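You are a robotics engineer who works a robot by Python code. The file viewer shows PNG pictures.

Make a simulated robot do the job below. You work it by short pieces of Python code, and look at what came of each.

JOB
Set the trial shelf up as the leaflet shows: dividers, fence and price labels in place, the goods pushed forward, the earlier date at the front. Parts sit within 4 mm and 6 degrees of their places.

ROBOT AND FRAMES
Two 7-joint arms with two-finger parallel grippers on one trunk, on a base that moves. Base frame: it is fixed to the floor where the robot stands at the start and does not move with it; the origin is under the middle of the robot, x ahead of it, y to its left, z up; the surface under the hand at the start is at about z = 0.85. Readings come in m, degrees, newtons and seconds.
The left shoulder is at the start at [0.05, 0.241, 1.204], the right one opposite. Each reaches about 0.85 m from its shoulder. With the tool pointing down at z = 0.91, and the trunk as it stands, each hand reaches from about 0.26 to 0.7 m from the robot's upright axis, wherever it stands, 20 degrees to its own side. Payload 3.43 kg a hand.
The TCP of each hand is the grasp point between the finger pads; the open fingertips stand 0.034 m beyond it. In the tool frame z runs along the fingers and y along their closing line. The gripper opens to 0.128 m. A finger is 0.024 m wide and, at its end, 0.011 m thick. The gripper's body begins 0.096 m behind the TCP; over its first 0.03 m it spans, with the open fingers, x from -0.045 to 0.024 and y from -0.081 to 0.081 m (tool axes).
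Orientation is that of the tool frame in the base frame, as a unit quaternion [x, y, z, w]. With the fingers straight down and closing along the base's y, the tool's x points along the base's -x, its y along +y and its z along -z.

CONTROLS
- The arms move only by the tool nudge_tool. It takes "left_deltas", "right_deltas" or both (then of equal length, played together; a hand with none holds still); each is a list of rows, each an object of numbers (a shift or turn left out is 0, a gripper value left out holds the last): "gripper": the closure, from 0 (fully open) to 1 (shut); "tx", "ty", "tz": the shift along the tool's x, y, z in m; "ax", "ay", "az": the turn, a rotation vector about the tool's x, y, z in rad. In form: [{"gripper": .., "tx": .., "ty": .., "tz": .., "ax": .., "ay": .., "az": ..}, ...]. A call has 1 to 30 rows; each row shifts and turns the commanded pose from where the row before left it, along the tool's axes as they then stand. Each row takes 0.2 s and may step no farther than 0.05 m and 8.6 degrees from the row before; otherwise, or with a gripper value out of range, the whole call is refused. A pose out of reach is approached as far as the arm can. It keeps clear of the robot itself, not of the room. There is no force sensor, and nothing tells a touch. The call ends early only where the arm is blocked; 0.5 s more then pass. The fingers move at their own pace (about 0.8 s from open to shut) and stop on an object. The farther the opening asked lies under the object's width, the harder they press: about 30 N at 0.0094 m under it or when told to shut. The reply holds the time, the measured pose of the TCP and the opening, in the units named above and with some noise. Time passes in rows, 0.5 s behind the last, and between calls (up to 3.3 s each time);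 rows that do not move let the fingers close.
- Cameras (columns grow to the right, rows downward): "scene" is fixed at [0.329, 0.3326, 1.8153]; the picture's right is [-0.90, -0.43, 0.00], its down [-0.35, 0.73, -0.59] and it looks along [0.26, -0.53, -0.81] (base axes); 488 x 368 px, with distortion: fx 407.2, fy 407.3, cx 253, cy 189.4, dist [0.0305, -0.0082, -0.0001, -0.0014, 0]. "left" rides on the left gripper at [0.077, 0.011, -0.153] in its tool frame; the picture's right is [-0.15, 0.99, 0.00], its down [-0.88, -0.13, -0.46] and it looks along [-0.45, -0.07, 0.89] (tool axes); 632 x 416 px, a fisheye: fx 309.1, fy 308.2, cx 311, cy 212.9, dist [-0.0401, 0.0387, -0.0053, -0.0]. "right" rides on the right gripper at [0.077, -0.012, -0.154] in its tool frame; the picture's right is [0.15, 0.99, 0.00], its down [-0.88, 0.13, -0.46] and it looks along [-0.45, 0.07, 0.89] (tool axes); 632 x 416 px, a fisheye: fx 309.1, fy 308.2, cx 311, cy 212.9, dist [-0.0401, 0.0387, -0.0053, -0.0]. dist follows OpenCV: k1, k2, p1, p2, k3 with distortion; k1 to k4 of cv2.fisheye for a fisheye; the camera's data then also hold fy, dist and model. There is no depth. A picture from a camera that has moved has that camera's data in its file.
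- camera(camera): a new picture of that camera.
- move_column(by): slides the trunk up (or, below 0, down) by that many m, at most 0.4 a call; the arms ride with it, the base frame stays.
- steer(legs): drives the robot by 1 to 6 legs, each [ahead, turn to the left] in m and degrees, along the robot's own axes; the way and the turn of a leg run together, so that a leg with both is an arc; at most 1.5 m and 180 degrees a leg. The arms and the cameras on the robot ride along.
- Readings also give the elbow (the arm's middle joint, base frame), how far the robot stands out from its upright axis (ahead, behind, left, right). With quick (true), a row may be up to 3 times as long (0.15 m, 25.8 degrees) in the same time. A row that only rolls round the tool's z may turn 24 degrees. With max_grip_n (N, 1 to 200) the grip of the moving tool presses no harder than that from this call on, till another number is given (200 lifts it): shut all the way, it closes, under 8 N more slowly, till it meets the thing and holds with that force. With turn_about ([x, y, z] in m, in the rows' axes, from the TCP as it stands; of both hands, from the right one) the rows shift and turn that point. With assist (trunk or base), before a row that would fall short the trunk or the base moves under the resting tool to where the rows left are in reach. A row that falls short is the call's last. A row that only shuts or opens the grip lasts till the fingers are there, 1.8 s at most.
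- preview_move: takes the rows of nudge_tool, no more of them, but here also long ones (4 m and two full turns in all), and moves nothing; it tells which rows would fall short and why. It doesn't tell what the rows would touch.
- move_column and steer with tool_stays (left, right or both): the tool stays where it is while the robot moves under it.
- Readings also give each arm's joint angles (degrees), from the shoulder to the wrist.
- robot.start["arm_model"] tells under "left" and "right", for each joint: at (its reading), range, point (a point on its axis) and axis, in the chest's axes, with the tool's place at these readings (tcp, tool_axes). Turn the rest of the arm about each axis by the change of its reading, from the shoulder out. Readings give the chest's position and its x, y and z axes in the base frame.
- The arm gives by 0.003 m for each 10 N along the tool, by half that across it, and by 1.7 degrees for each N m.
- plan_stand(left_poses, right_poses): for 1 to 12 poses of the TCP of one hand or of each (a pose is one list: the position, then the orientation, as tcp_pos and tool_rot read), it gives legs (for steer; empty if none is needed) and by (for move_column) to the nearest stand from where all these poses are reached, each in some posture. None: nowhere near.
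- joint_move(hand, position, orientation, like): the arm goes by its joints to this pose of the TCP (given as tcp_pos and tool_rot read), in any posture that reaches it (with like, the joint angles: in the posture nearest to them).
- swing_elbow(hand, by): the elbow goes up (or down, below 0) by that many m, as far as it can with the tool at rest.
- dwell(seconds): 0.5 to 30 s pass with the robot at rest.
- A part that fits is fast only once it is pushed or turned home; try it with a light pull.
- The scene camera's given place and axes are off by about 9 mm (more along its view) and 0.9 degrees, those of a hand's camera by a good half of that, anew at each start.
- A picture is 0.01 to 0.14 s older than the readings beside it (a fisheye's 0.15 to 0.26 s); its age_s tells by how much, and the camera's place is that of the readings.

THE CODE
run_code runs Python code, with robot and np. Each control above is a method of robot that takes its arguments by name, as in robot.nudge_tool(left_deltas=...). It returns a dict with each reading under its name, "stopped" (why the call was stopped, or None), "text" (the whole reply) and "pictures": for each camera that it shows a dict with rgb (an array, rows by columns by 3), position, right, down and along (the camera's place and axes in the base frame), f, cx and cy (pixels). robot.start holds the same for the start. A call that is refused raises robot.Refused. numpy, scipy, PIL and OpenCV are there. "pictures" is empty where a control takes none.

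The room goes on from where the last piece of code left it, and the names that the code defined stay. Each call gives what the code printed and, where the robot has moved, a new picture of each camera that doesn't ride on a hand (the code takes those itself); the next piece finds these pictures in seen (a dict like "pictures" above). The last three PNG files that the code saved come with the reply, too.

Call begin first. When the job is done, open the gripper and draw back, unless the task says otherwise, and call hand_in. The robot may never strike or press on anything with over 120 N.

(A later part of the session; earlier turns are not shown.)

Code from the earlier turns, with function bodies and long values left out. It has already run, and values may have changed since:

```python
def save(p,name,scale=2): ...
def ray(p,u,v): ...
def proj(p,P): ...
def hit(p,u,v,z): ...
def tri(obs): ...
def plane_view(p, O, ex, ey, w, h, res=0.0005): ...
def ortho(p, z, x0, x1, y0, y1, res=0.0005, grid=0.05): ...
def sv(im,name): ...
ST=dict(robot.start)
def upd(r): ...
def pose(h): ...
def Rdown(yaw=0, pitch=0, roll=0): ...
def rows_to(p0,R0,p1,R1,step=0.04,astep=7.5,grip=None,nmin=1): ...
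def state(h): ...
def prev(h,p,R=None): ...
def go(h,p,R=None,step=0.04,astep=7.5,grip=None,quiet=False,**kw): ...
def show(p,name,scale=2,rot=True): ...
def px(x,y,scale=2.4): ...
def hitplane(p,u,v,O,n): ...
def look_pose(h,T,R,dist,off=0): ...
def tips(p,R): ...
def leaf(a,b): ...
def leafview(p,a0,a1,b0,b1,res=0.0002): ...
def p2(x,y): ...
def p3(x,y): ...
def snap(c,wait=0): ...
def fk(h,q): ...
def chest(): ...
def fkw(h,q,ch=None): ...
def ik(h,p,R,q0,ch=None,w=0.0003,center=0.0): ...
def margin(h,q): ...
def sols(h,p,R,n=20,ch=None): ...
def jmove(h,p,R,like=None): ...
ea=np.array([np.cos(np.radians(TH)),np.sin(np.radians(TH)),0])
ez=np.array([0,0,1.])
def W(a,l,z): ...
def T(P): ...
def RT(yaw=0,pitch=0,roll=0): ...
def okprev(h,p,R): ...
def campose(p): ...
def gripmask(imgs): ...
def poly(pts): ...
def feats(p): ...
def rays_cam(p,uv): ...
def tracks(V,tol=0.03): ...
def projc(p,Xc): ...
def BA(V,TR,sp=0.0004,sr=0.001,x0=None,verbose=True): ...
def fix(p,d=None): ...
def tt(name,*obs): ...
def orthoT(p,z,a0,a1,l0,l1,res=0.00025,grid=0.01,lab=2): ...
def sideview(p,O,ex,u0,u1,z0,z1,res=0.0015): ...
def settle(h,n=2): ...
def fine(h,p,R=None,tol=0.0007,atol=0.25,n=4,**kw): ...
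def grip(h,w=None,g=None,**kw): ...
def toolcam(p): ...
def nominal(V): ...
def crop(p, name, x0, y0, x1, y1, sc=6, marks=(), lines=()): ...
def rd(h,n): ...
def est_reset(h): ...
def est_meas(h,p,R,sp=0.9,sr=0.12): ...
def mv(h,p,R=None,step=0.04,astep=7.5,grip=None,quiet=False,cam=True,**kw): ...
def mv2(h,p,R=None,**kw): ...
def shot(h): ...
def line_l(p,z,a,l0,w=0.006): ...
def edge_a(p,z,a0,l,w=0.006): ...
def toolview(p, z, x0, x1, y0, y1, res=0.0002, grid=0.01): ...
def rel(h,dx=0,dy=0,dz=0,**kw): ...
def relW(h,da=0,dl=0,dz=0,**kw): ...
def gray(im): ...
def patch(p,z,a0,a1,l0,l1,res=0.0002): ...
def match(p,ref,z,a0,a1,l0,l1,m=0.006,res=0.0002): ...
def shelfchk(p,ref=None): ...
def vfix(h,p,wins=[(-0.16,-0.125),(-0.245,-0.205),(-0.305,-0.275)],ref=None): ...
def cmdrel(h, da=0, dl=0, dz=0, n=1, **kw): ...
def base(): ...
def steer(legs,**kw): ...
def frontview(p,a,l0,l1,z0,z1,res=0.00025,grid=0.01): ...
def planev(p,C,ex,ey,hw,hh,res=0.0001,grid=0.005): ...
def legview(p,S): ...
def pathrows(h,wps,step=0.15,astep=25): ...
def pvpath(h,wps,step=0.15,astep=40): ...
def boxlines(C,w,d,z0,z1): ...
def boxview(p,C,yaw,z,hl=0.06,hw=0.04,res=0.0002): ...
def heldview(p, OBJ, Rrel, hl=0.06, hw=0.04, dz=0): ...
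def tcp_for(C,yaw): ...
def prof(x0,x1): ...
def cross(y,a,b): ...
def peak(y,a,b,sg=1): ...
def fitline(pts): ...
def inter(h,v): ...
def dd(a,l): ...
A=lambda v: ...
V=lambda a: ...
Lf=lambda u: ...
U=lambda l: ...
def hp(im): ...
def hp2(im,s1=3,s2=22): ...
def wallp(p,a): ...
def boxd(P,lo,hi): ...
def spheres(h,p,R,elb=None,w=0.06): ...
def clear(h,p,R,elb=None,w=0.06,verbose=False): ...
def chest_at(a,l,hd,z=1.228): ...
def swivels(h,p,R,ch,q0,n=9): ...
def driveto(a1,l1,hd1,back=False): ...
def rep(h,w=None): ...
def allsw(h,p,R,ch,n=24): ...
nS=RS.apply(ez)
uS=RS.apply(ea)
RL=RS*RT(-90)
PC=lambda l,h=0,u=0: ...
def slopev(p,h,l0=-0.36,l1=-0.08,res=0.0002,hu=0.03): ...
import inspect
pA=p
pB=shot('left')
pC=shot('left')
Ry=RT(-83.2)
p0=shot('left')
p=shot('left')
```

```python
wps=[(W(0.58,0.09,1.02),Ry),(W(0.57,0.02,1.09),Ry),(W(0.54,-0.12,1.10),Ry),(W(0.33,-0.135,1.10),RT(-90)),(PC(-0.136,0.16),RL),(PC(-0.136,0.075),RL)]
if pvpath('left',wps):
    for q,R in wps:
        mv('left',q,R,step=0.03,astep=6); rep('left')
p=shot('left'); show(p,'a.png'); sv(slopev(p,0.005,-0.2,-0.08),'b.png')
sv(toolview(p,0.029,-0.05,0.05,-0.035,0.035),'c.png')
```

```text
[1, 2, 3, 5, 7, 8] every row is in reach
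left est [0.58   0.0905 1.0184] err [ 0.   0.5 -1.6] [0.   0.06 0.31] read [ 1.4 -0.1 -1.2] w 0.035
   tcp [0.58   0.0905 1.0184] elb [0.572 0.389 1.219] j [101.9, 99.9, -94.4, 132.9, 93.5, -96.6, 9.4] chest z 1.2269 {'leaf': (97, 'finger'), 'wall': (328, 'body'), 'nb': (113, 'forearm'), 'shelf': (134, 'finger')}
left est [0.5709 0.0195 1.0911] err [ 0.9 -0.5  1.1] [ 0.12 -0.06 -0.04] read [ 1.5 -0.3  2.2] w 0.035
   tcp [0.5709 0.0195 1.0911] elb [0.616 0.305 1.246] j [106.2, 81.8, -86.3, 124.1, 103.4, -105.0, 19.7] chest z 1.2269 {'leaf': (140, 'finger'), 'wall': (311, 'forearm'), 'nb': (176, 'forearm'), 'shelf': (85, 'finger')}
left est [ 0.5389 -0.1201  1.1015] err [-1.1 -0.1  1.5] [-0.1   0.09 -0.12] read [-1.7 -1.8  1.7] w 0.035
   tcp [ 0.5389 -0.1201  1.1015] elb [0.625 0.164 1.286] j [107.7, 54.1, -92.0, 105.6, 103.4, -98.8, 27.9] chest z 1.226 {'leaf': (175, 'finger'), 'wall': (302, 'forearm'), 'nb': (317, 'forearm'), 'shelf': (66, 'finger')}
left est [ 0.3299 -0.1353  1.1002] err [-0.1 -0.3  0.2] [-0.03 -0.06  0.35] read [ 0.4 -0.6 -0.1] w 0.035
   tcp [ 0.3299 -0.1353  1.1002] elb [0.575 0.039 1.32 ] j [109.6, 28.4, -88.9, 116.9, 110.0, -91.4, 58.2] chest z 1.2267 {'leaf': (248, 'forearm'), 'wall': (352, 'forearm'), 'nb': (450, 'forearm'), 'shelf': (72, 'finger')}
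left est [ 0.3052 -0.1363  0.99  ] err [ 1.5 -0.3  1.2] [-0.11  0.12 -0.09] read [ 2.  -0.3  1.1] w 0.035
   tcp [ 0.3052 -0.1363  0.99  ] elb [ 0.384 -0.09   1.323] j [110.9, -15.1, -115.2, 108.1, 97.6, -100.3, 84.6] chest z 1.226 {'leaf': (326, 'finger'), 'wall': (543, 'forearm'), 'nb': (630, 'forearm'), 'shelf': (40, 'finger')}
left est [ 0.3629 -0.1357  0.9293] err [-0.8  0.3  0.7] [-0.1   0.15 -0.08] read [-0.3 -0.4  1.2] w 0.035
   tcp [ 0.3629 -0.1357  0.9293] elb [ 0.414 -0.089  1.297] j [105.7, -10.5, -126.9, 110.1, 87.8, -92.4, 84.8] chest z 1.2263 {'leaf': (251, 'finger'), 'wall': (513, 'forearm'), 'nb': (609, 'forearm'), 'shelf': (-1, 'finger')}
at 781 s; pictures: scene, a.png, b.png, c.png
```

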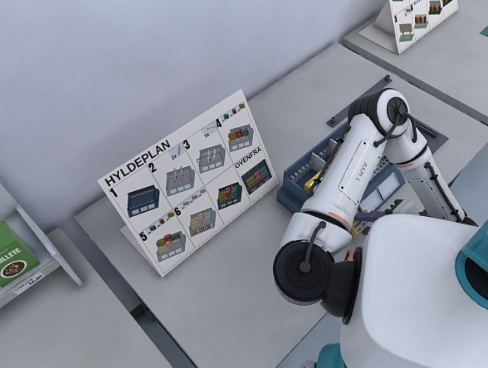

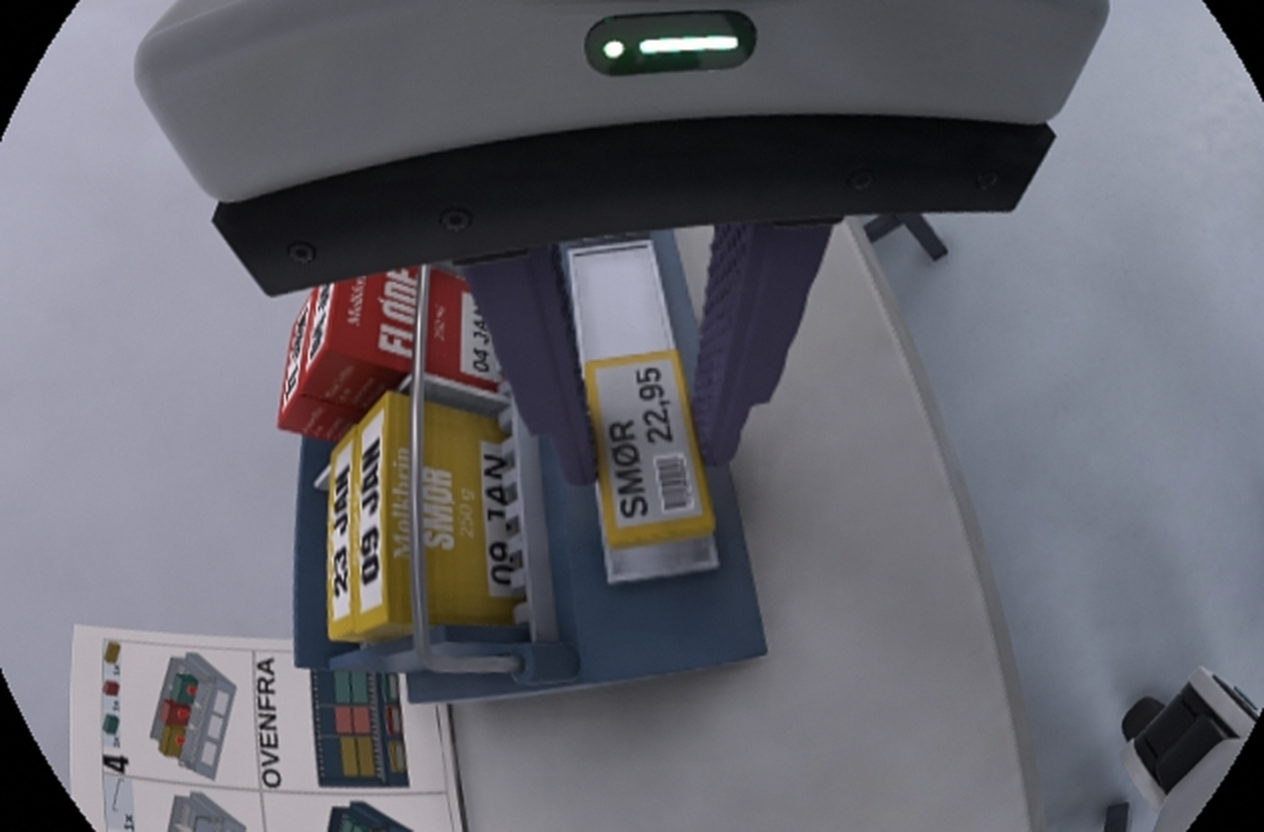

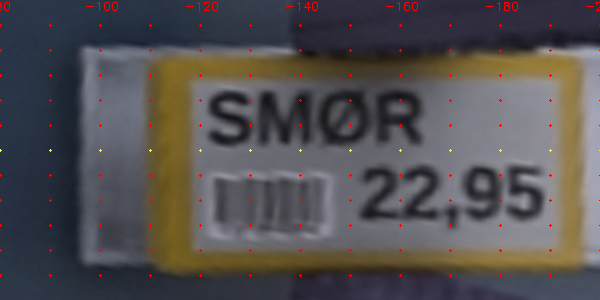

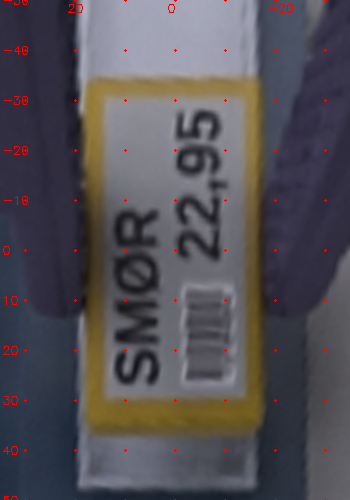

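```python
def HU(P):
    d=np.array(P)-PC(0)
    return np.round([T(P)[1],d@nS,d@uS],4)
mv2('left',PC(-0.1348,0.055,-0.001),RL)
mv2('left',PC(-0.1348,0.047,-0.001),RL)
print(HU(pose('left')[0]))
p=shot('left'); show(p,'a.png'); sv(slopev(p,0.005,-0.2,-0.08,res=0.0001),'b.png')
```

```text
left est [ 0.3773 -0.1351  0.9138] err [ 0.1 -0.3  0. ] [ 0.04 -0.09 -0.04] read [ 0.6 -1.2  0.5] w 0.035
left est [ 0.3829 -0.1348  0.9083] err [0.1 0.  0.2] [-0.03  0.09 -0.04] read [ 1.1  0.3 -0.3] w 0.035
[-0.1345  0.046  -0.0005]
at 785 s; pictures: scene, a.png, b.png
```

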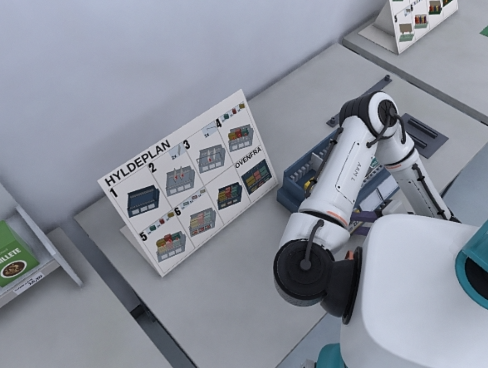

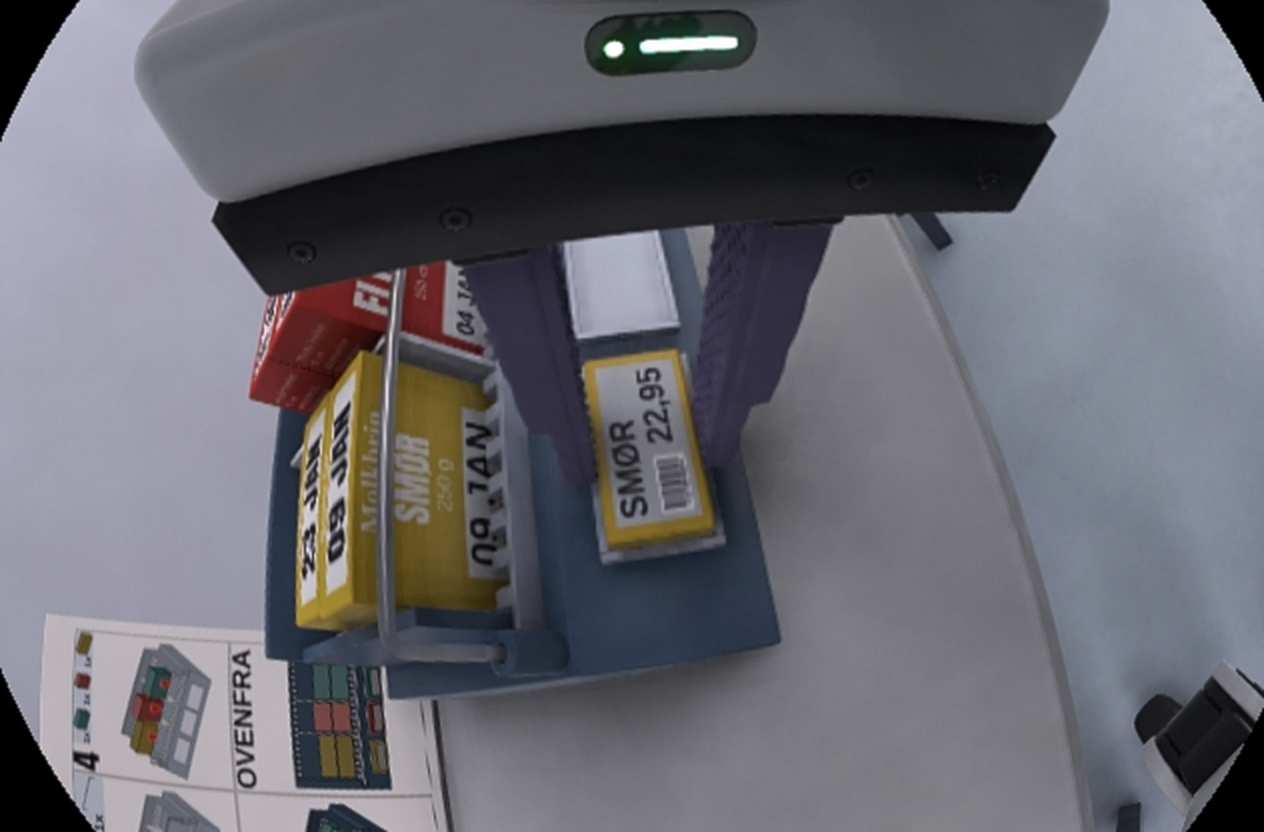

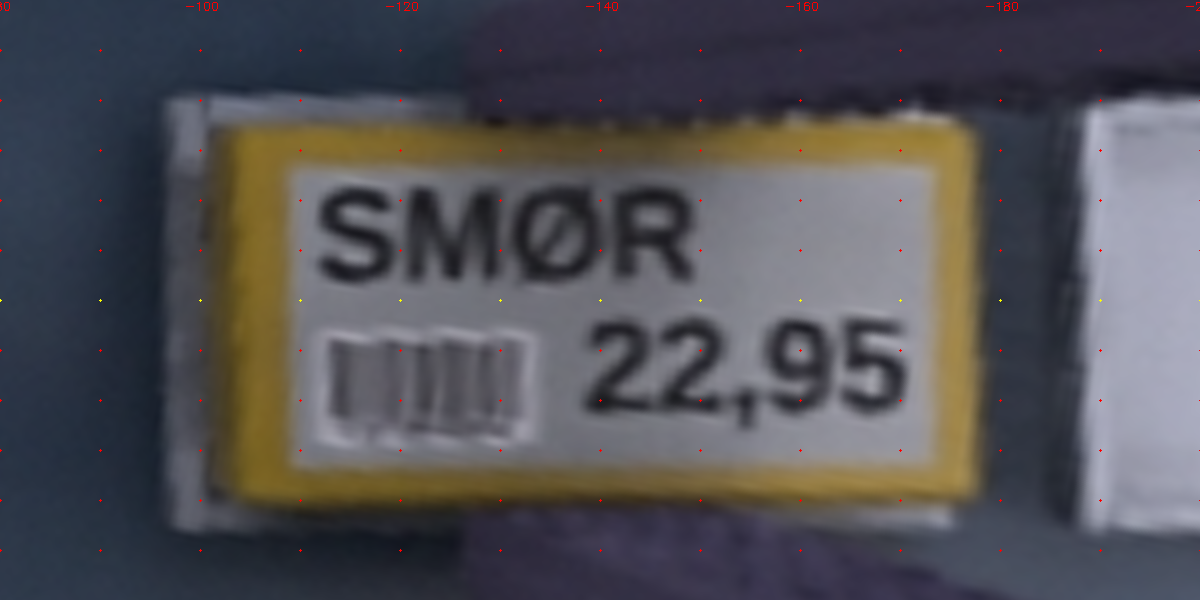

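```python
def meanpose(h,n=4):
    ps=[]
    for i in range(n):
        r=robot.camera(camera='scene') if False else None
        r=robot.dwell(seconds=0.5); upd(r); ps.append(pose(h)[0])
    return np.mean(ps,0)
def push(h,dh,dl=0,du=0):
    v=dh*nS+du*uS
    cmdrel(h,float(v@ea),dl,float(v@ez))
    print('   l,h,u',HU(pose(h)[0]))
push('left',-0.002,dl=-0.0005)
for i in range(4): push('left',-0.0015)
p=shot('left'); sv(slopev(p,0.005,-0.2,-0.08,res=0.0001),'b.png'); sv(toolview(p,0.029,-0.05,0.05,-0.035,0.035),'c.png')
```

```text
cmd [ 0.3843 -0.1353  0.9069] tcp [-0.1  1.2 -0.2] cam [-0.3  0.2 -0.4] fk [-0.9  0.3 -1.3] rot [-0.1  0.2 -0.1] w 0.035
   l,h,u [-0.1341  0.045  -0.0011]
cmd [ 0.3854 -0.1353  0.9059] tcp [-0.6  0.6  0.8] cam [-0.8  0.1  0.6] fk [-1.6  0.3 -0.2] rot [-0.1  0.2 -0.1] w 0.035
   l,h,u [-0.1347  0.0446 -0.0007]
cmd [ 0.3865 -0.1353  0.9048] tcp [-1.7  0.6  1.9] cam [-1.8 -0.1  1.4] fk [-2.   0.4  0.8] rot [-0.1  0.2 -0.1] w 0.035
   l,h,u [-0.1347  0.0446 -0.0007]
cmd [ 0.3875 -0.1353  0.9037] tcp [-2.7  0.6  3. ] cam [-2.8 -0.1  2.5] fk [-2.4 -0.1  3.4] rot [-0.1  0.2 -0.1] w 0.035
   l,h,u [-0.1347  0.0446 -0.0007]
cmd [ 0.3886 -0.1353  0.9027] tcp [-3.9  0.5  3.9] cam [-3.8 -0.2  3.5] fk [-3.5  0.2  4.3] rot [-0.3  0.1 -0.1] w 0.035
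   l,h,u [-0.1347  0.0446 -0.0008]
at 790 s; pictures: scene, b.png, c.png
```

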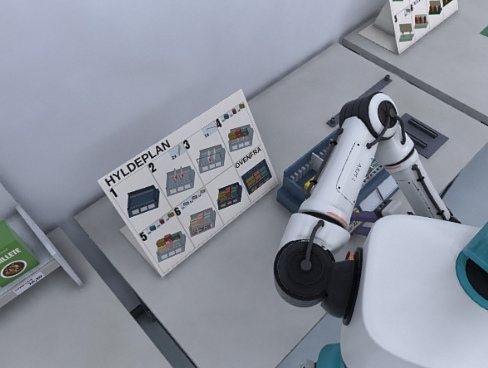

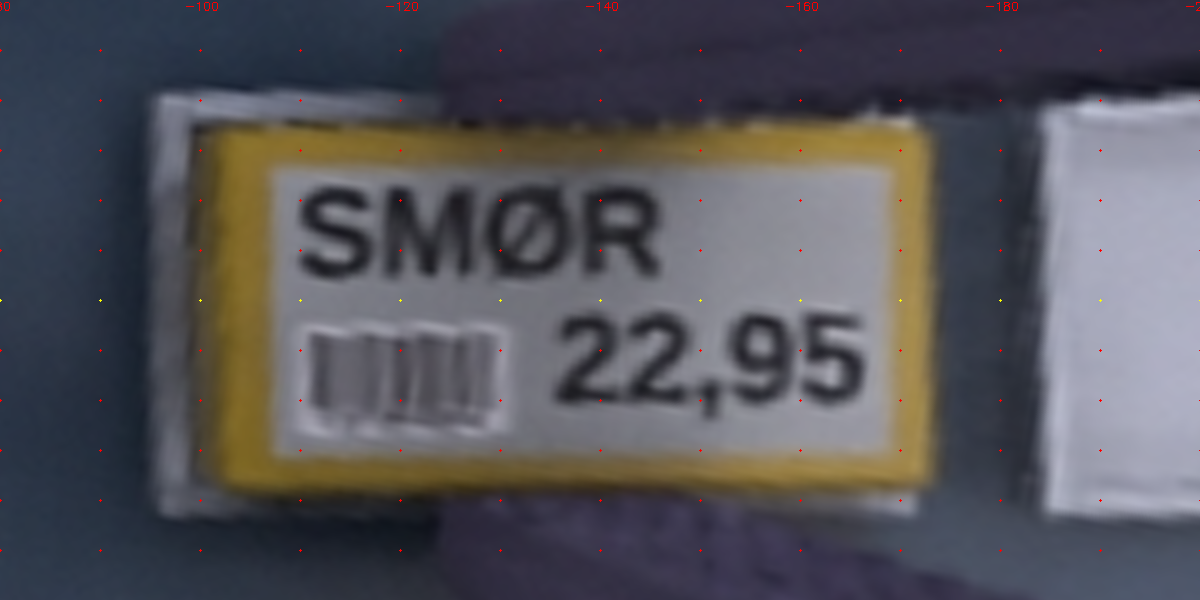

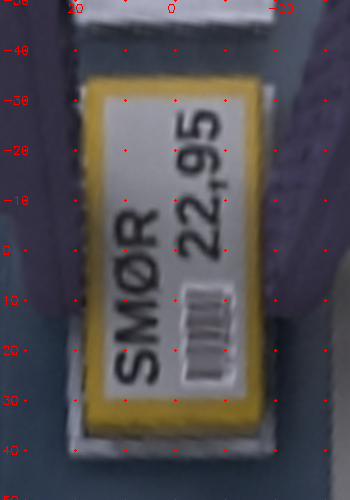

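```python
push('left',0.0045)
est_reset('right')
print(T(pose('right')[0]), np.round(np.array([T(W(0,0,0)+pose('right')[1][:,i]) for i in range(3)]),2) if not hasattr(pose('right')[1],'as_matrix') else '')
print(ST.keys())
print({k:ST[k] for k in ST if 'right' in k})
```

```text
cmd [ 0.3854 -0.1353  0.9059] tcp [-0.6  0.6  0.8] cam [-0.6 -0.2  0.4] fk [-0.5 -1.1  0.6] rot [-0.1  0.1 -0. ] w 0.035
   l,h,u [-0.1347  0.0446 -0.0007]
[ 0.0632 -0.3706  1.1551] 
dict_keys(['stopped', 'time_s', 'left_tcp_pos', 'left_tool_rot', 'left_grip_width', 'left_joint angles', 'left_elbow', 'right_tcp_pos', 'right_tool_rot', 'right_grip_width', 'right_joint angles', 'right_elbow', 'trunk travel left (down, up)', 'robot x, y, heading', 'stands out', 'chest position', 'chest axes', 'arm_model', "left joints allow a turn about the tool's z of", "right joints allow a turn about the tool's z of", 'right hand out of reach, approached as far as the arm can'])
{'right_tcp_pos': [-0.0732, -0.3688, 1.1551], 'right_tool_rot': [0.637, 0.76, -0.082, 0.101], 'right_grip_width': 0.128, 'right_joint angles': [108.5, 65.1, -79.0, 121.4, 98.9, -101.4, 57.4], 'right_elbow': [-0.3447, -0.1981, 1.2775], "right joints allow a turn about the tool's z of": [110.0, -230.0], 'right hand out of reach, approached as far as the arm can': 'row 7 (row 7: joint 7 at its end (1 is at the shoulder); short by 0.011 m and 2.0 degrees)'}
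at 791 s; pictures: scene
```

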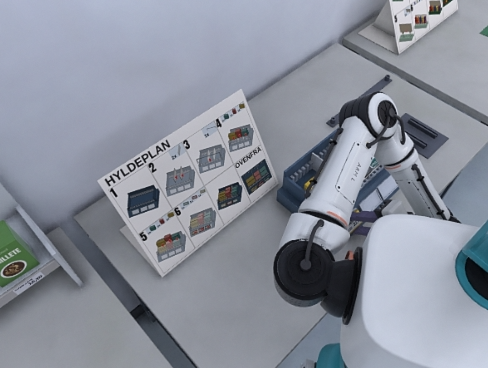

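```python
push('left',0,dl=0.0015)
push('left',0,dl=0.0015)
p1=shot('left')
push('left',0,dl=-0.003)
push('left',0,dl=-0.0015)
push('left',0,dl=-0.0015)
p2=shot('left')
push('left',0,dl=0.003)
p3=shot('left')
sv(np.hstack([np.array(toolview(q,0.029,-0.05,0.05,-0.03,0.03,res=0.00015)) for q in (p1,p2,p3)]),'c.png')
```

```text
cmd [ 0.3854 -0.1338  0.9059] tcp [-0.7 -0.8  0.8] cam [-0.6 -1.6  0.4] fk [-0.7 -2.2  0.4] rot [-0.2  0.1  0. ] w 0.035
   l,h,u [-0.1346  0.0447 -0.0007]
cmd [ 0.3854 -0.1323  0.9059] tcp [-0.7 -2.2  0.8] cam [-0.1 -4.1  1.9] fk [ 0.2 -3.6  0.6] rot [-0.3  0.1 -0.1] w 0.035
   l,h,u [-0.1345  0.0447 -0.0007]
cmd [ 0.3854 -0.1353  0.9059] tcp [-0.7  0.7  0.8] cam [-0.1 -1.2  1.9] fk [-1.  -0.1  0.3] rot [-0.2  0.2 -0.2] w 0.035
   l,h,u [-0.1346  0.0447 -0.0007]
cmd [ 0.3854 -0.1368  0.9059] tcp [-0.6  2.1  0.7] cam [-0.9  1.7  1.2] fk [-1.   1.1  0.2] rot [-0.1 -0.  -0. ] w 0.035
   l,h,u [-0.1347  0.0446 -0.0007]
cmd [ 0.3854 -0.1383  0.9059] tcp [-0.7  3.3  0.7] cam [-1.4  2.3  0.2] fk [-0.6  2.4  0.4] rot [ 0.  -0.3  0.2] w 0.035
   l,h,u [-0.135   0.0447 -0.0008]
cmd [ 0.3854 -0.1353  0.9059] tcp [-0.7  0.4  0.7] cam [-0.4  0.2  1.6] fk [-1.1 -0.   0.3] rot [ 0.1 -0.2  0.1] w 0.035
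   l,h,u [-0.1348  0.0446 -0.0008]
at 796 s; pictures: scene, c.png
```

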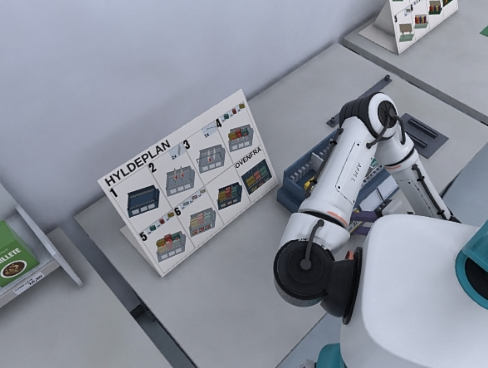

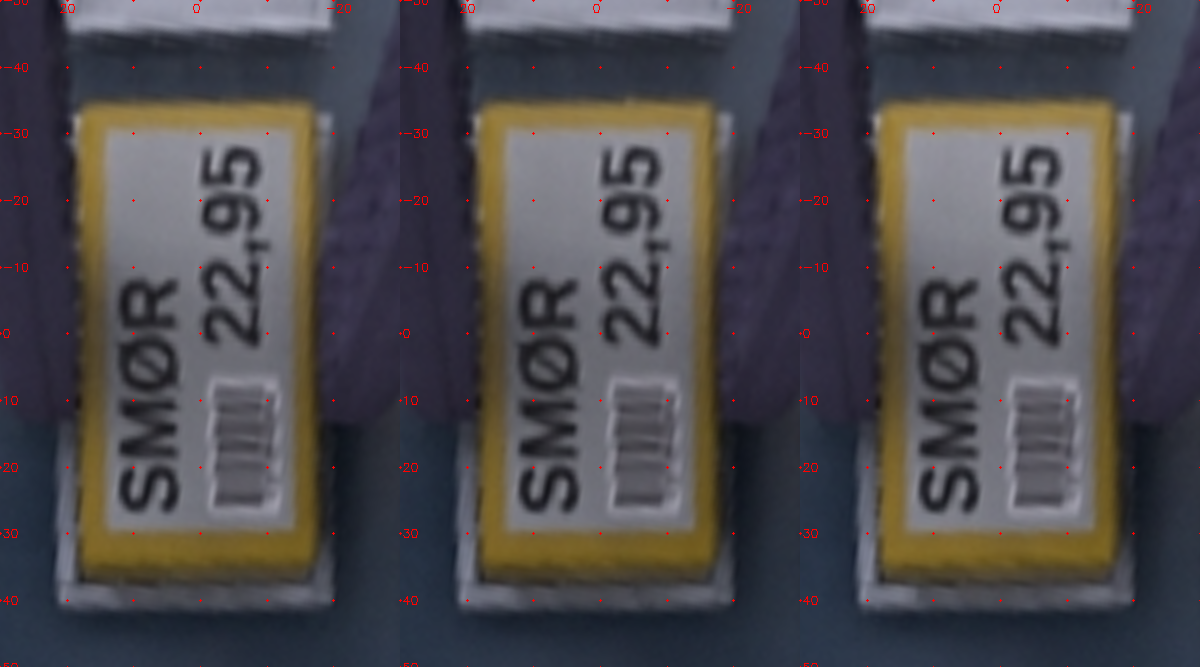

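```python
push('left',0.0012,dl=0.0005)
push('left',0.0013)
push('left',-0.0013)
```

```text
cmd [ 0.3845 -0.1348  0.9067] tcp [ 0.2 -0.1 -0.1] cam [ 0.4 -0.3  0.7] fk [-0.1 -1.  -0.6] rot [ 0.  -0.1  0.2] w 0.035
   l,h,u [-0.1348  0.0446 -0.0008]
cmd [ 0.3836 -0.1348  0.9076] tcp [ 1.1 -0.1 -1. ] cam [ 1.3 -0.3 -0.2] fk [ 1.5 -0.6 -0.9] rot [ 0.  -0.1  0.2] w 0.035
   l,h,u [-0.1348  0.0446 -0.0008]
cmd [ 0.3845 -0.1348  0.9067] tcp [ 0.2 -0.1 -0.1] cam [ 0.4 -0.3  0.7] fk [-0.2 -1.1  0.6] rot [ 0.  -0.1  0.2] w 0.035
   l,h,u [-0.1348  0.0446 -0.0008]
at 799 s; pictures: scene
```

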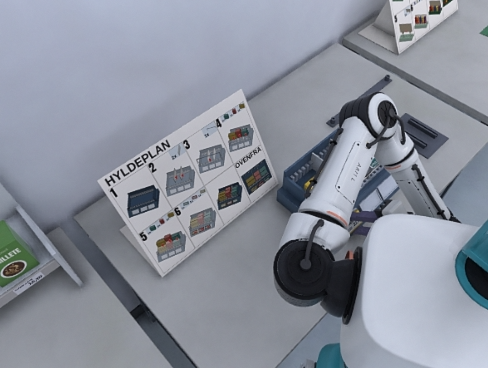

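```python
grip('left',w=0.048)
push('left',0.004)
mv('left',PC(-0.1348,0.075,-0.001),RL)
q0=shot('left')
mv('left',PC(-0.06,0.07,0.0),RL); rep('left')
q1=shot('left'); show(q1,'a.png')
mv('left',PC(-0.21,0.075,0.0),RL); rep('left')
q2=shot('left')
sv(np.vstack([np.array(slopev(q,0.0156,-0.2,-0.08,res=0.00015)) for q in (q0,q1,q2)]),'b.png')
sv(np.vstack([np.array(slopev(q,0.005,-0.2,-0.08,res=0.00015)) for q in (q0,q1,q2)]),'c.png')
```

```text
grip 0.048 
cmd [ 0.3817 -0.1348  0.9095] tcp [-0.7 -0.3  0.8] cam [-1.4  0.3  0.2] fk [-1.1 -0.4  0.4] rot [ 0.  -0.1  0.2] w 0.048
   l,h,u [-0.1351  0.0498 -0.0007]
left est [ 0.3628 -0.1345  0.9277] err [-0.2  0.3 -0.2] [ 0.   -0.02  0.06] read [-0.2  0.5 -0. ] w 0.048
left est [ 0.3661 -0.0605  0.9252] err [-1.2 -0.5  0.1] [ 0.08 -0.08  0.09] read [-1.3 -0.2  0.6] w 0.048
   tcp [ 0.3661 -0.0605  0.9252] elb [ 0.427 -0.086  1.284] j [103.5, -8.8, -127.3, 124.1, 86.4, -94.7, 98.8] chest z 1.2285 {'leaf': (243, 'finger'), 'wall': (500, 'forearm'), 'nb': (564, 'cam'), 'shelf': (-1, 'finger')}
left est [ 0.3652 -0.2101  0.9284] err [ 1.4 -0.1 -0.2] [ 0.11  0.22 -0.12] read [ 1.9 -0.3 -0.3] w 0.048
   tcp [ 0.3652 -0.2101  0.9284] elb [ 0.409 -0.094  1.278] j [101.6, -12.0, -125.6, 92.9, 85.2, -94.1, 71.1] chest z 1.2285 {'leaf': (261, 'finger'), 'wall': (518, 'forearm'), 'nb': (609, 'forearm'), 'shelf': (-1, 'finger')}
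at 805 s; pictures: scene, a.png, b.png, c.png
```

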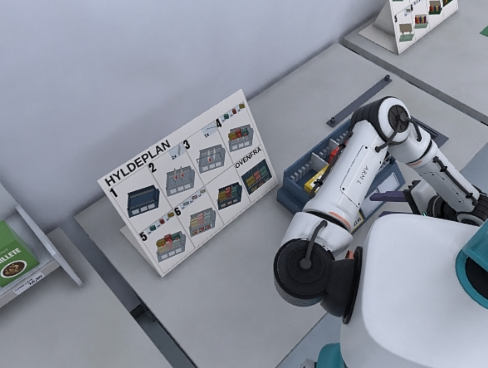

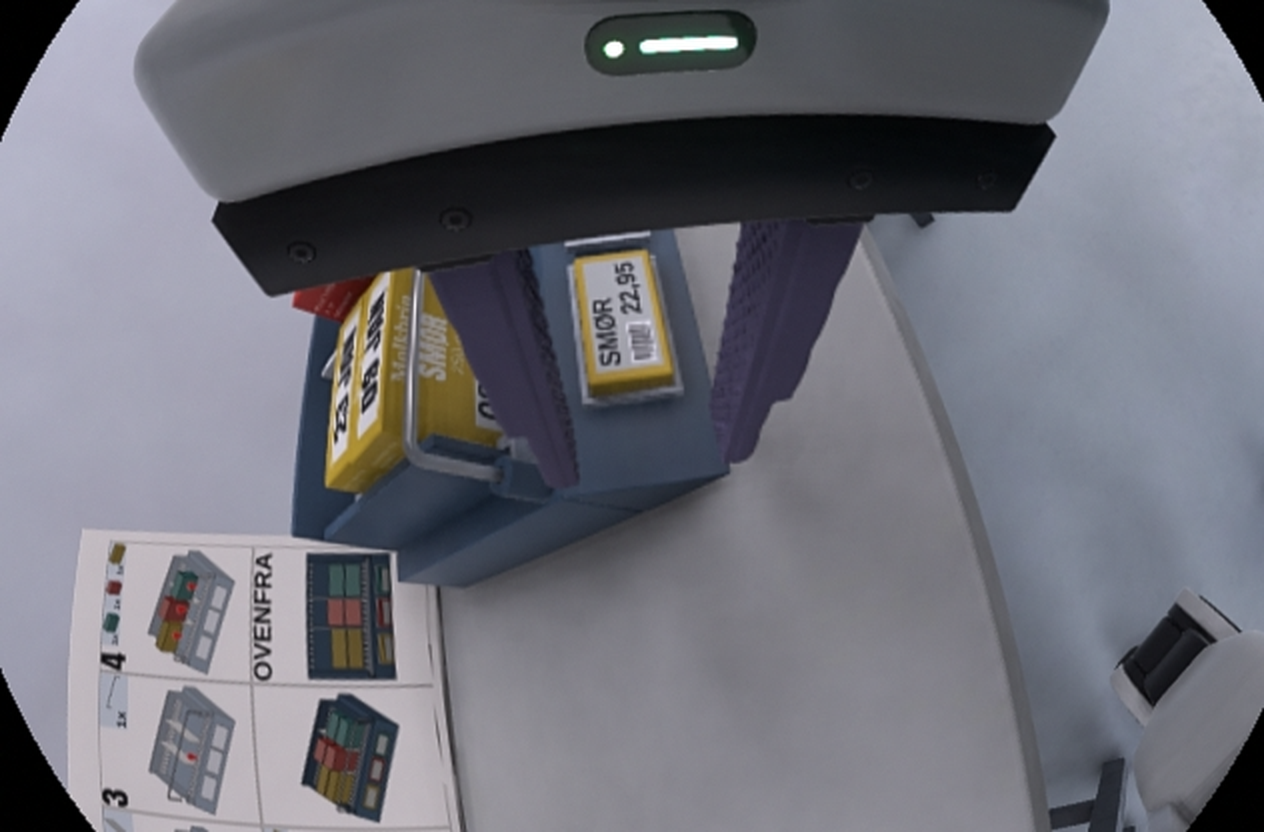

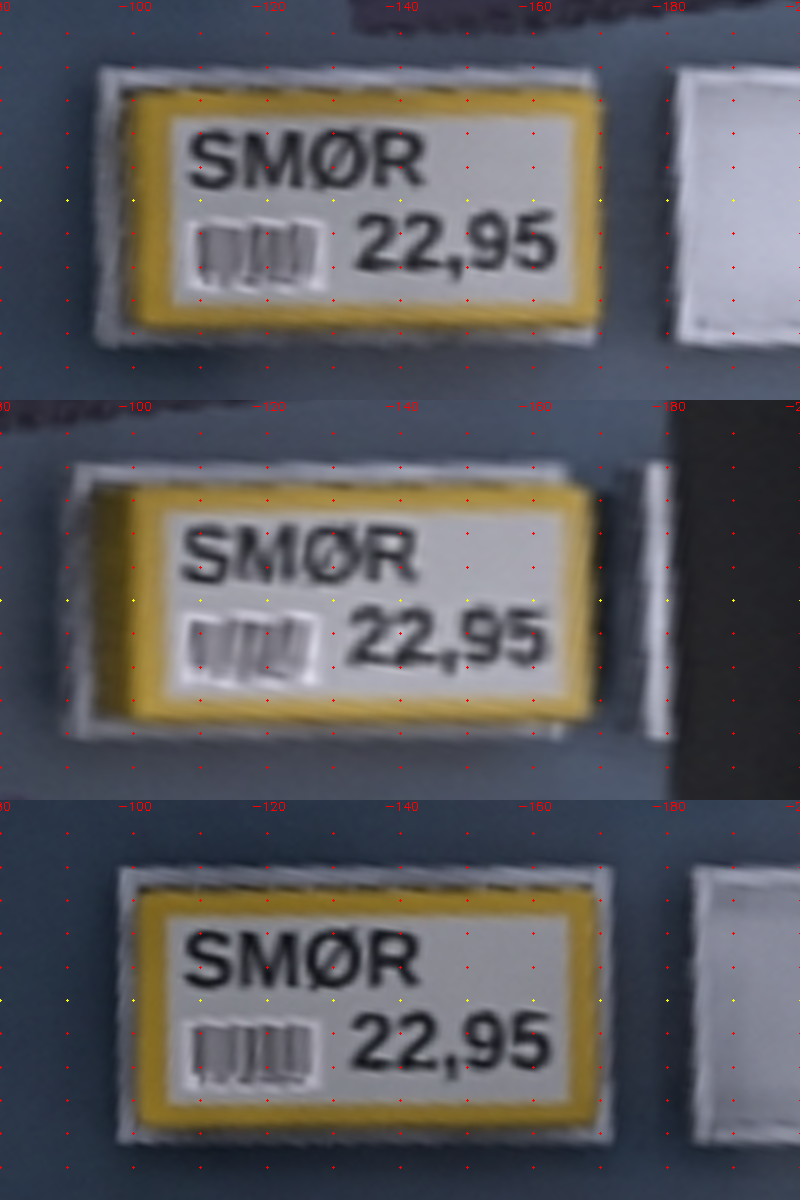

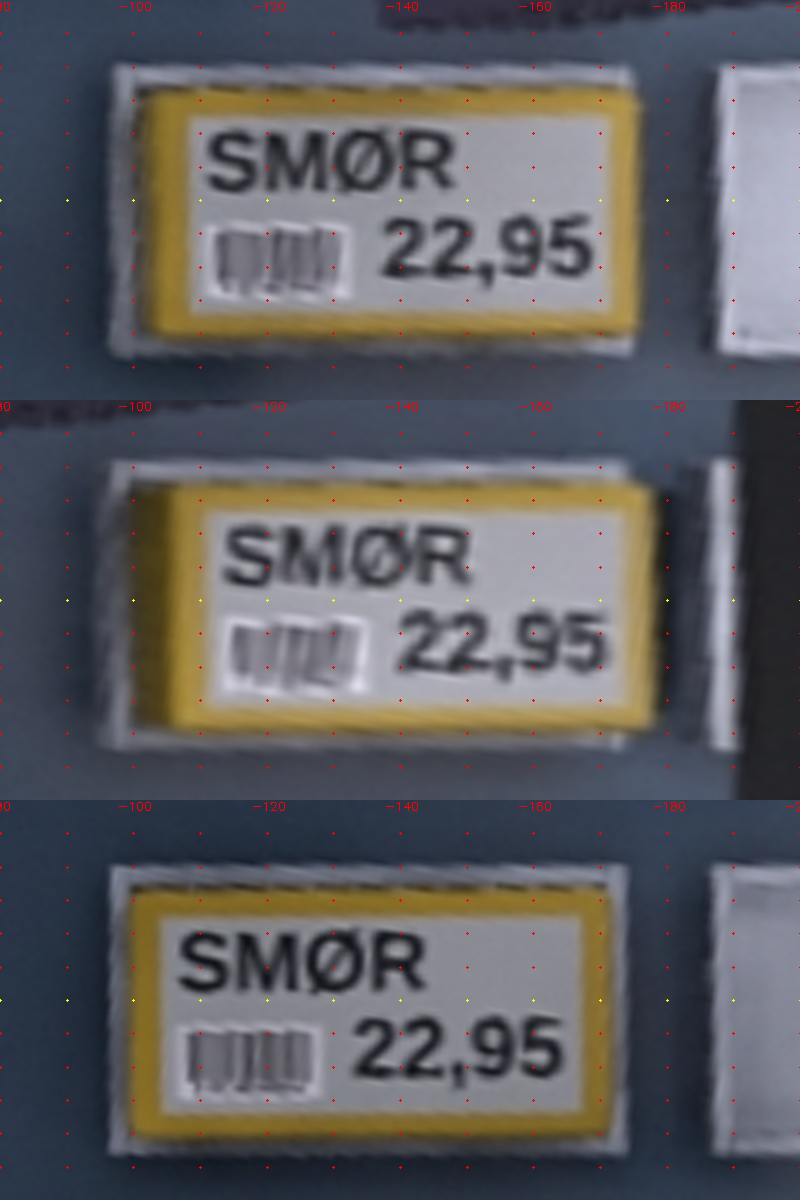

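```python
mv('left',PC(-0.135,0.075,-0.001),RL)
grip('left',g=1.0)
mv2('left',PC(-0.135,0.053,-0.001),RL)
r0=shot('left')
hs=[]
for i in range(9):
    push('left',-0.0015)
    hs.append(HU(pose('left')[0])[1])
    if i>3 and hs[-1]<hs[-2]-0.001: break
```

```text
left est [ 0.3631 -0.1349  0.9278] err [ 0.1  0.1 -0.2] [ 0.07 -0.03  0.16] read [ 0.9 -0.1 -0.1] w 0.048
grip 0.0001 
left est [ 0.3789 -0.1349  0.9126] err [0.3 0.1 0.3] [ 0.03 -0.07 -0.11] read [ 0.2 -0.5  0.3] w 0.0001
cmd [ 0.3799 -0.1349  0.9116] tcp [-1.1 -1.3  0.1] cam [-1.1 -1.  -0.2] fk [-0.6 -0.8  0.2] rot [ 0.  -0.  -0.3] w 0.0001
   l,h,u [-0.1362  0.0524 -0.0013]
cmd [ 0.381  -0.1349  0.9105] tcp [-2.  -0.7  1.2] cam [-0.8 -0.1  0.6] fk [-1.1 -0.3  0.1] rot [-0.  -0.  -0.1] w 0.0001
   l,h,u [-0.1356  0.0522 -0.0012]
cmd [ 0.3821 -0.1349  0.9095] tcp [-1.7 -1.2 -0.1] cam [-0.6 -0.8  1.3] fk [-1.4 -0.9  1. ] rot [-0.1 -0.  -0.3] w 0.0001
   l,h,u [-0.1362  0.0496 -0.0018]
cmd [ 0.3831 -0.1349  0.9084] tcp [-2.7 -1.2  1. ] cam [-1.7 -0.8  2.3] fk [-2.1 -0.7  2.1] rot [-0.  -0.  -0.1] w 0.0001
   l,h,u [-0.1362  0.0496 -0.0018]
cmd [ 0.3842 -0.1349  0.9073] tcp [-3.7 -1.3  2. ] cam [-2.8 -0.9  3.3] fk [-2.9 -1.1  1.3] rot [-0.  -0.  -0.1] w 0.0001
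   l,h,u [-0.1362  0.0495 -0.0019]
cmd [ 0.3852 -0.1349  0.9063] tcp [-4.8 -1.3  3. ] cam [-3.9 -0.9  4.3] fk [-4.3 -1.   1.8] rot [ 0.2  0.1 -0.2] w 0.0001
   l,h,u [-0.1362  0.0495 -0.0019]
cmd [ 0.3863 -0.1349  0.9052] tcp [-6.  -1.4  4. ] cam [-5.  -1.   5.4] fk [-5.7 -0.8  3.2] rot [ 0.  -0.1 -0.2] w 0.0001
   l,h,u [-0.1363  0.0495 -0.002 ]
cmd [ 0.3874 -0.1349  0.9042] tcp [-7.1 -1.4  4.9] cam [-6.6  0.   5.7] fk [-6.2 -1.4  6. ] rot [-0.  -0.2 -0.2] w 0.0001
   l,h,u [-0.1363  0.0495 -0.0022]
cmd [ 0.3884 -0.1349  0.9031] tcp [-8.2 -1.4  6. ] cam [-7.7  0.2  6.7] fk [-7.3 -1.7  7. ] rot [-0.1 -0.1 -0.3] w 0.0001
   l,h,u [-0.1363  0.0495 -0.0022]
at 819 s; pictures: scene
```

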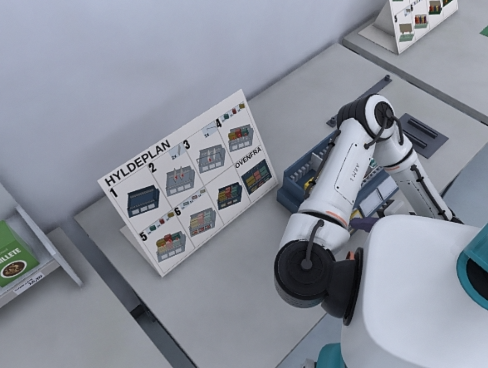

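```python
push('left',0.007); push('left',0.007)
est_reset('left')
mv('left',PC(-0.135,0.07,-0.001),RL)
r1=shot('left')
mv('left',PC(-0.2253,0.07,-0.001),RL)
mv2('left',PC(-0.2253,0.044,-0.001),RL)
hs=[]
c=0.044
for i in range(8):
    push('left',-0.0015); c-=0.0015
    hs.append(HU(pose('left')[0])[1])
    if hs[-1]-c>0.002: break
r2=shot('left'); show(r2,'a.png')
push('left',0.006)
mv('left',PC(-0.2253,0.08,-0.001),RL)
```

```text
cmd [ 0.3835 -0.1349  0.9081] tcp [-3.3 -1.3  1.1] cam [-3.5 -0.2  2. ] fk [-3.1 -0.4  2.9] rot [-0.2  0.1 -0.3] w 0.0001
   l,h,u [-0.1362  0.0496 -0.0021]
cmd [ 0.3785 -0.1349  0.913 ] tcp [-0.6 -1.3 -0.6] cam [-1.6  0.1  0.2] fk [-0.3 -0.7  1.2] rot [-0.3  0.3 -0. ] w 0.0001
   l,h,u [-0.1363  0.0535 -0.0015]
left est [ 0.3659 -0.1345  0.9248] err [-0.7  0.5  0.5] [-0.03 -0.12  0.01] read [-0.2  0.9  1.1] w 0.0001
left est [ 0.3672 -0.2245  0.9241] err [ 0.6  0.8 -0.3] [ 0.03 -0.14  0.06] read [ 0.8  0.4 -0.7] w 0.0001
left est [ 0.3849 -0.2253  0.906 ] err [-0.  0. -0.] [-0.   -0.07  0.01] read [-0.6 -0.8 -0.2] w 0.0001
cmd [ 0.386  -0.2253  0.9049] tcp [-0.6 -0.2  0.1] cam [-0.  -2.1  0.2] fk [ 0.1 -0.2  0.1] rot [-0.1 -0.   0.2] w 0.0001
   l,h,u [-0.2255  0.043  -0.0014]
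cmd [ 0.3871 -0.2253  0.9039] tcp [ 0.3 -1.2  0.6] cam [ 0.  -0.9 -0.6] fk [ 0.3 -0.  -0.1] rot [-0.1 -0.   0.2] w 0.0001
   l,h,u [-0.2265  0.0412 -0.0004]
cmd [ 0.3881 -0.2253  0.9028] tcp [ 0.3 -1.3  0.7] cam [-0.8 -0.3  0.7] fk [-1.1  0.3 -0.3] rot [-0.1 -0.   0.2] w 0.0001
   l,h,u [-0.2265  0.0398 -0.0003]
cmd [ 0.3892 -0.2253  0.9017] tcp [ 0.5 -1.4 -0.1] cam [-1.2 -0.3  0.5] fk [ 0.1 -0.2  0.1] rot [-0.1 -0.   0.2] w 0.0001
   l,h,u [-0.2267  0.0375 -0.0008]
cmd [ 0.3902 -0.2253  0.9007] tcp [-1.5 -2.1  0.2] cam [-0.3 -1.6  0.6] fk [-0.8 -0.3 -0.1] rot [-0.1  0.  -0. ] w 0.0001
   l,h,u [-0.2274  0.0377 -0.0019]
cmd [ 0.3913 -0.2253  0.8996] tcp [-2.5 -2.1  1.3] cam [-1.4 -1.6  1.6] fk [-1.5 -0.2  1.1] rot [-0.1  0.  -0. ] w 0.0001
   l,h,u [-0.2274  0.0377 -0.0019]
cmd [ 0.3871 -0.2253  0.9039] tcp [ 0.8 -1.2 -2.4] cam [ 0.1 -1.2  0.1] fk [ 0.5 -0.4 -1.3] rot [-0.1 -0.   0.2] w 0.0001
   l,h,u [-0.2264  0.0388 -0.0021]
left est [ 0.3598 -0.2259  0.9314] err [ 0.3 -0.6 -0.1] [-0.   -0.05  0.  ] read [ 0.8 -1.2 -0.4] w 0.0001
at 835 s; pictures: scene, a.png
```

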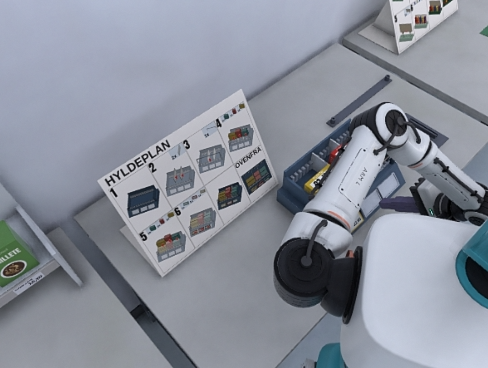

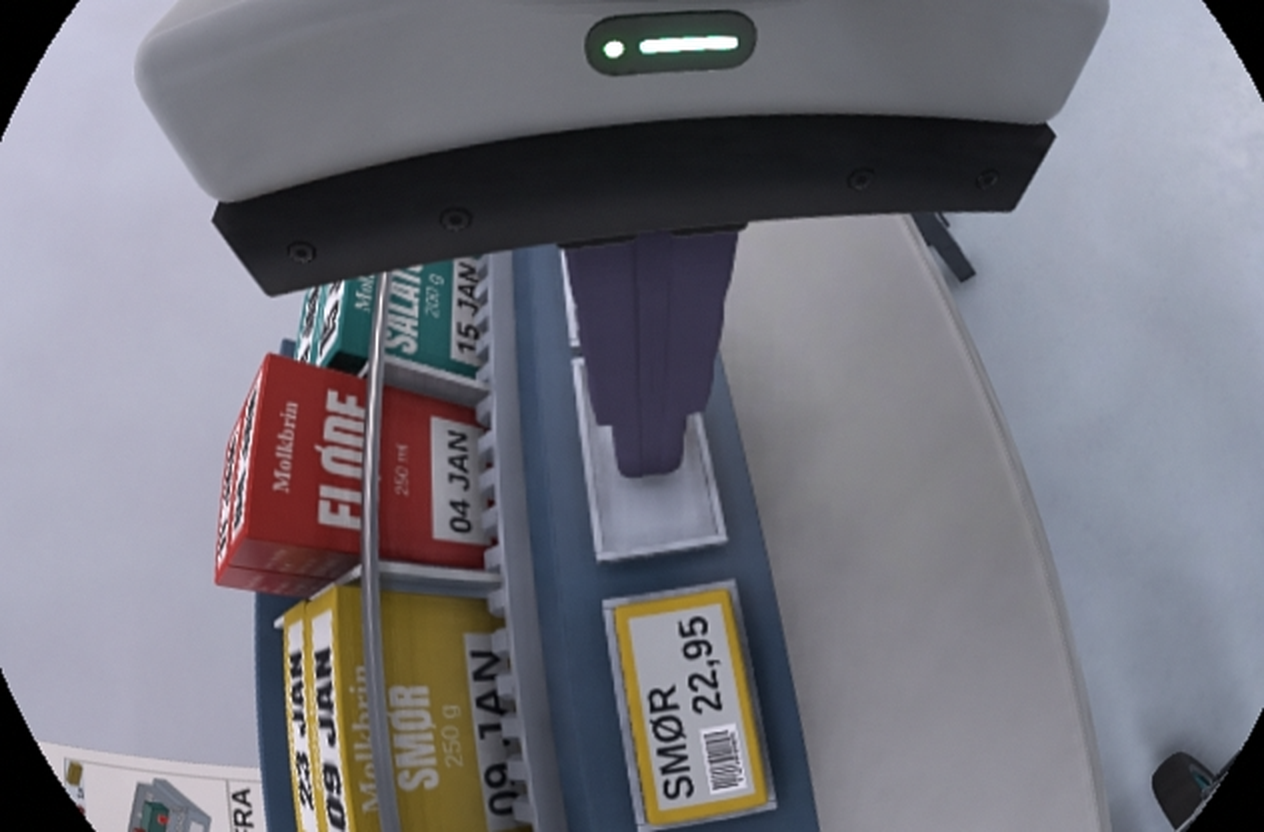

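```python
mv('left',PC(-0.2,0.16,0.0),RL)
mv('left',W(0.33,-0.2,1.10),RT(-90)); rep('left')
q=np.array(ST['left_joint angles'])
ch=chest_at(0.105,0.05,-78)
r=ik('left',W(0.9,0.08,0.889),RT(-93),q,ch)
print(r)
o=allsw('left',W(0.9,0.08,0.889),RT(-93),ch)
print(type(o),len(o) if o is not None else None)
if o: print(o[0])
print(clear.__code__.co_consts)
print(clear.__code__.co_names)
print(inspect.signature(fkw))
```

```text
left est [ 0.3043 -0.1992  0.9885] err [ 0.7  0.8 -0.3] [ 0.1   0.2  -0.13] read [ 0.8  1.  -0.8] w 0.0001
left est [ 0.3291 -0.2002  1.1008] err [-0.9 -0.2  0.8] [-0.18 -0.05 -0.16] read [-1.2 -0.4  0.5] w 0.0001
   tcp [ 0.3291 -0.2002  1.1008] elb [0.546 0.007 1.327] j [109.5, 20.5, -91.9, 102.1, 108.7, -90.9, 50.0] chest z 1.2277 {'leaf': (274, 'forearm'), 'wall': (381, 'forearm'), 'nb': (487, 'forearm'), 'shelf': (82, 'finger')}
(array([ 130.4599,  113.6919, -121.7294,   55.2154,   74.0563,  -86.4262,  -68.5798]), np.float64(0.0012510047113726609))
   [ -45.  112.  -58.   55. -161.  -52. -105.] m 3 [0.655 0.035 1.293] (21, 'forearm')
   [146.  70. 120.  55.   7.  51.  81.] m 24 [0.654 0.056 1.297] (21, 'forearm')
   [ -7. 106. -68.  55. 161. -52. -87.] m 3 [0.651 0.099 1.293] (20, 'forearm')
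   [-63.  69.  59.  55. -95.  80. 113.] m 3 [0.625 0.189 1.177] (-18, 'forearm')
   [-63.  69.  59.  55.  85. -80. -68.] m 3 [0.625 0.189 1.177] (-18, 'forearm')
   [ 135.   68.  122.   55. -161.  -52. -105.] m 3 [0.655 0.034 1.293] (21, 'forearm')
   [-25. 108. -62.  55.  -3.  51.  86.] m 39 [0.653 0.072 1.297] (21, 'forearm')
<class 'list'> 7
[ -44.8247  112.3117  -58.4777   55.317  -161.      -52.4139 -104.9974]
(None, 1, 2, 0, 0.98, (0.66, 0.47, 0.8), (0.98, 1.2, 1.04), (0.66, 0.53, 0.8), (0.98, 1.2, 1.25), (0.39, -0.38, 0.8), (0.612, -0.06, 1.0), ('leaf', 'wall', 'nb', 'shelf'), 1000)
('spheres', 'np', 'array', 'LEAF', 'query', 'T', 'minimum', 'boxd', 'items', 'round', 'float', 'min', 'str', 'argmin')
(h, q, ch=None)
at 839 s; pictures: scene
```

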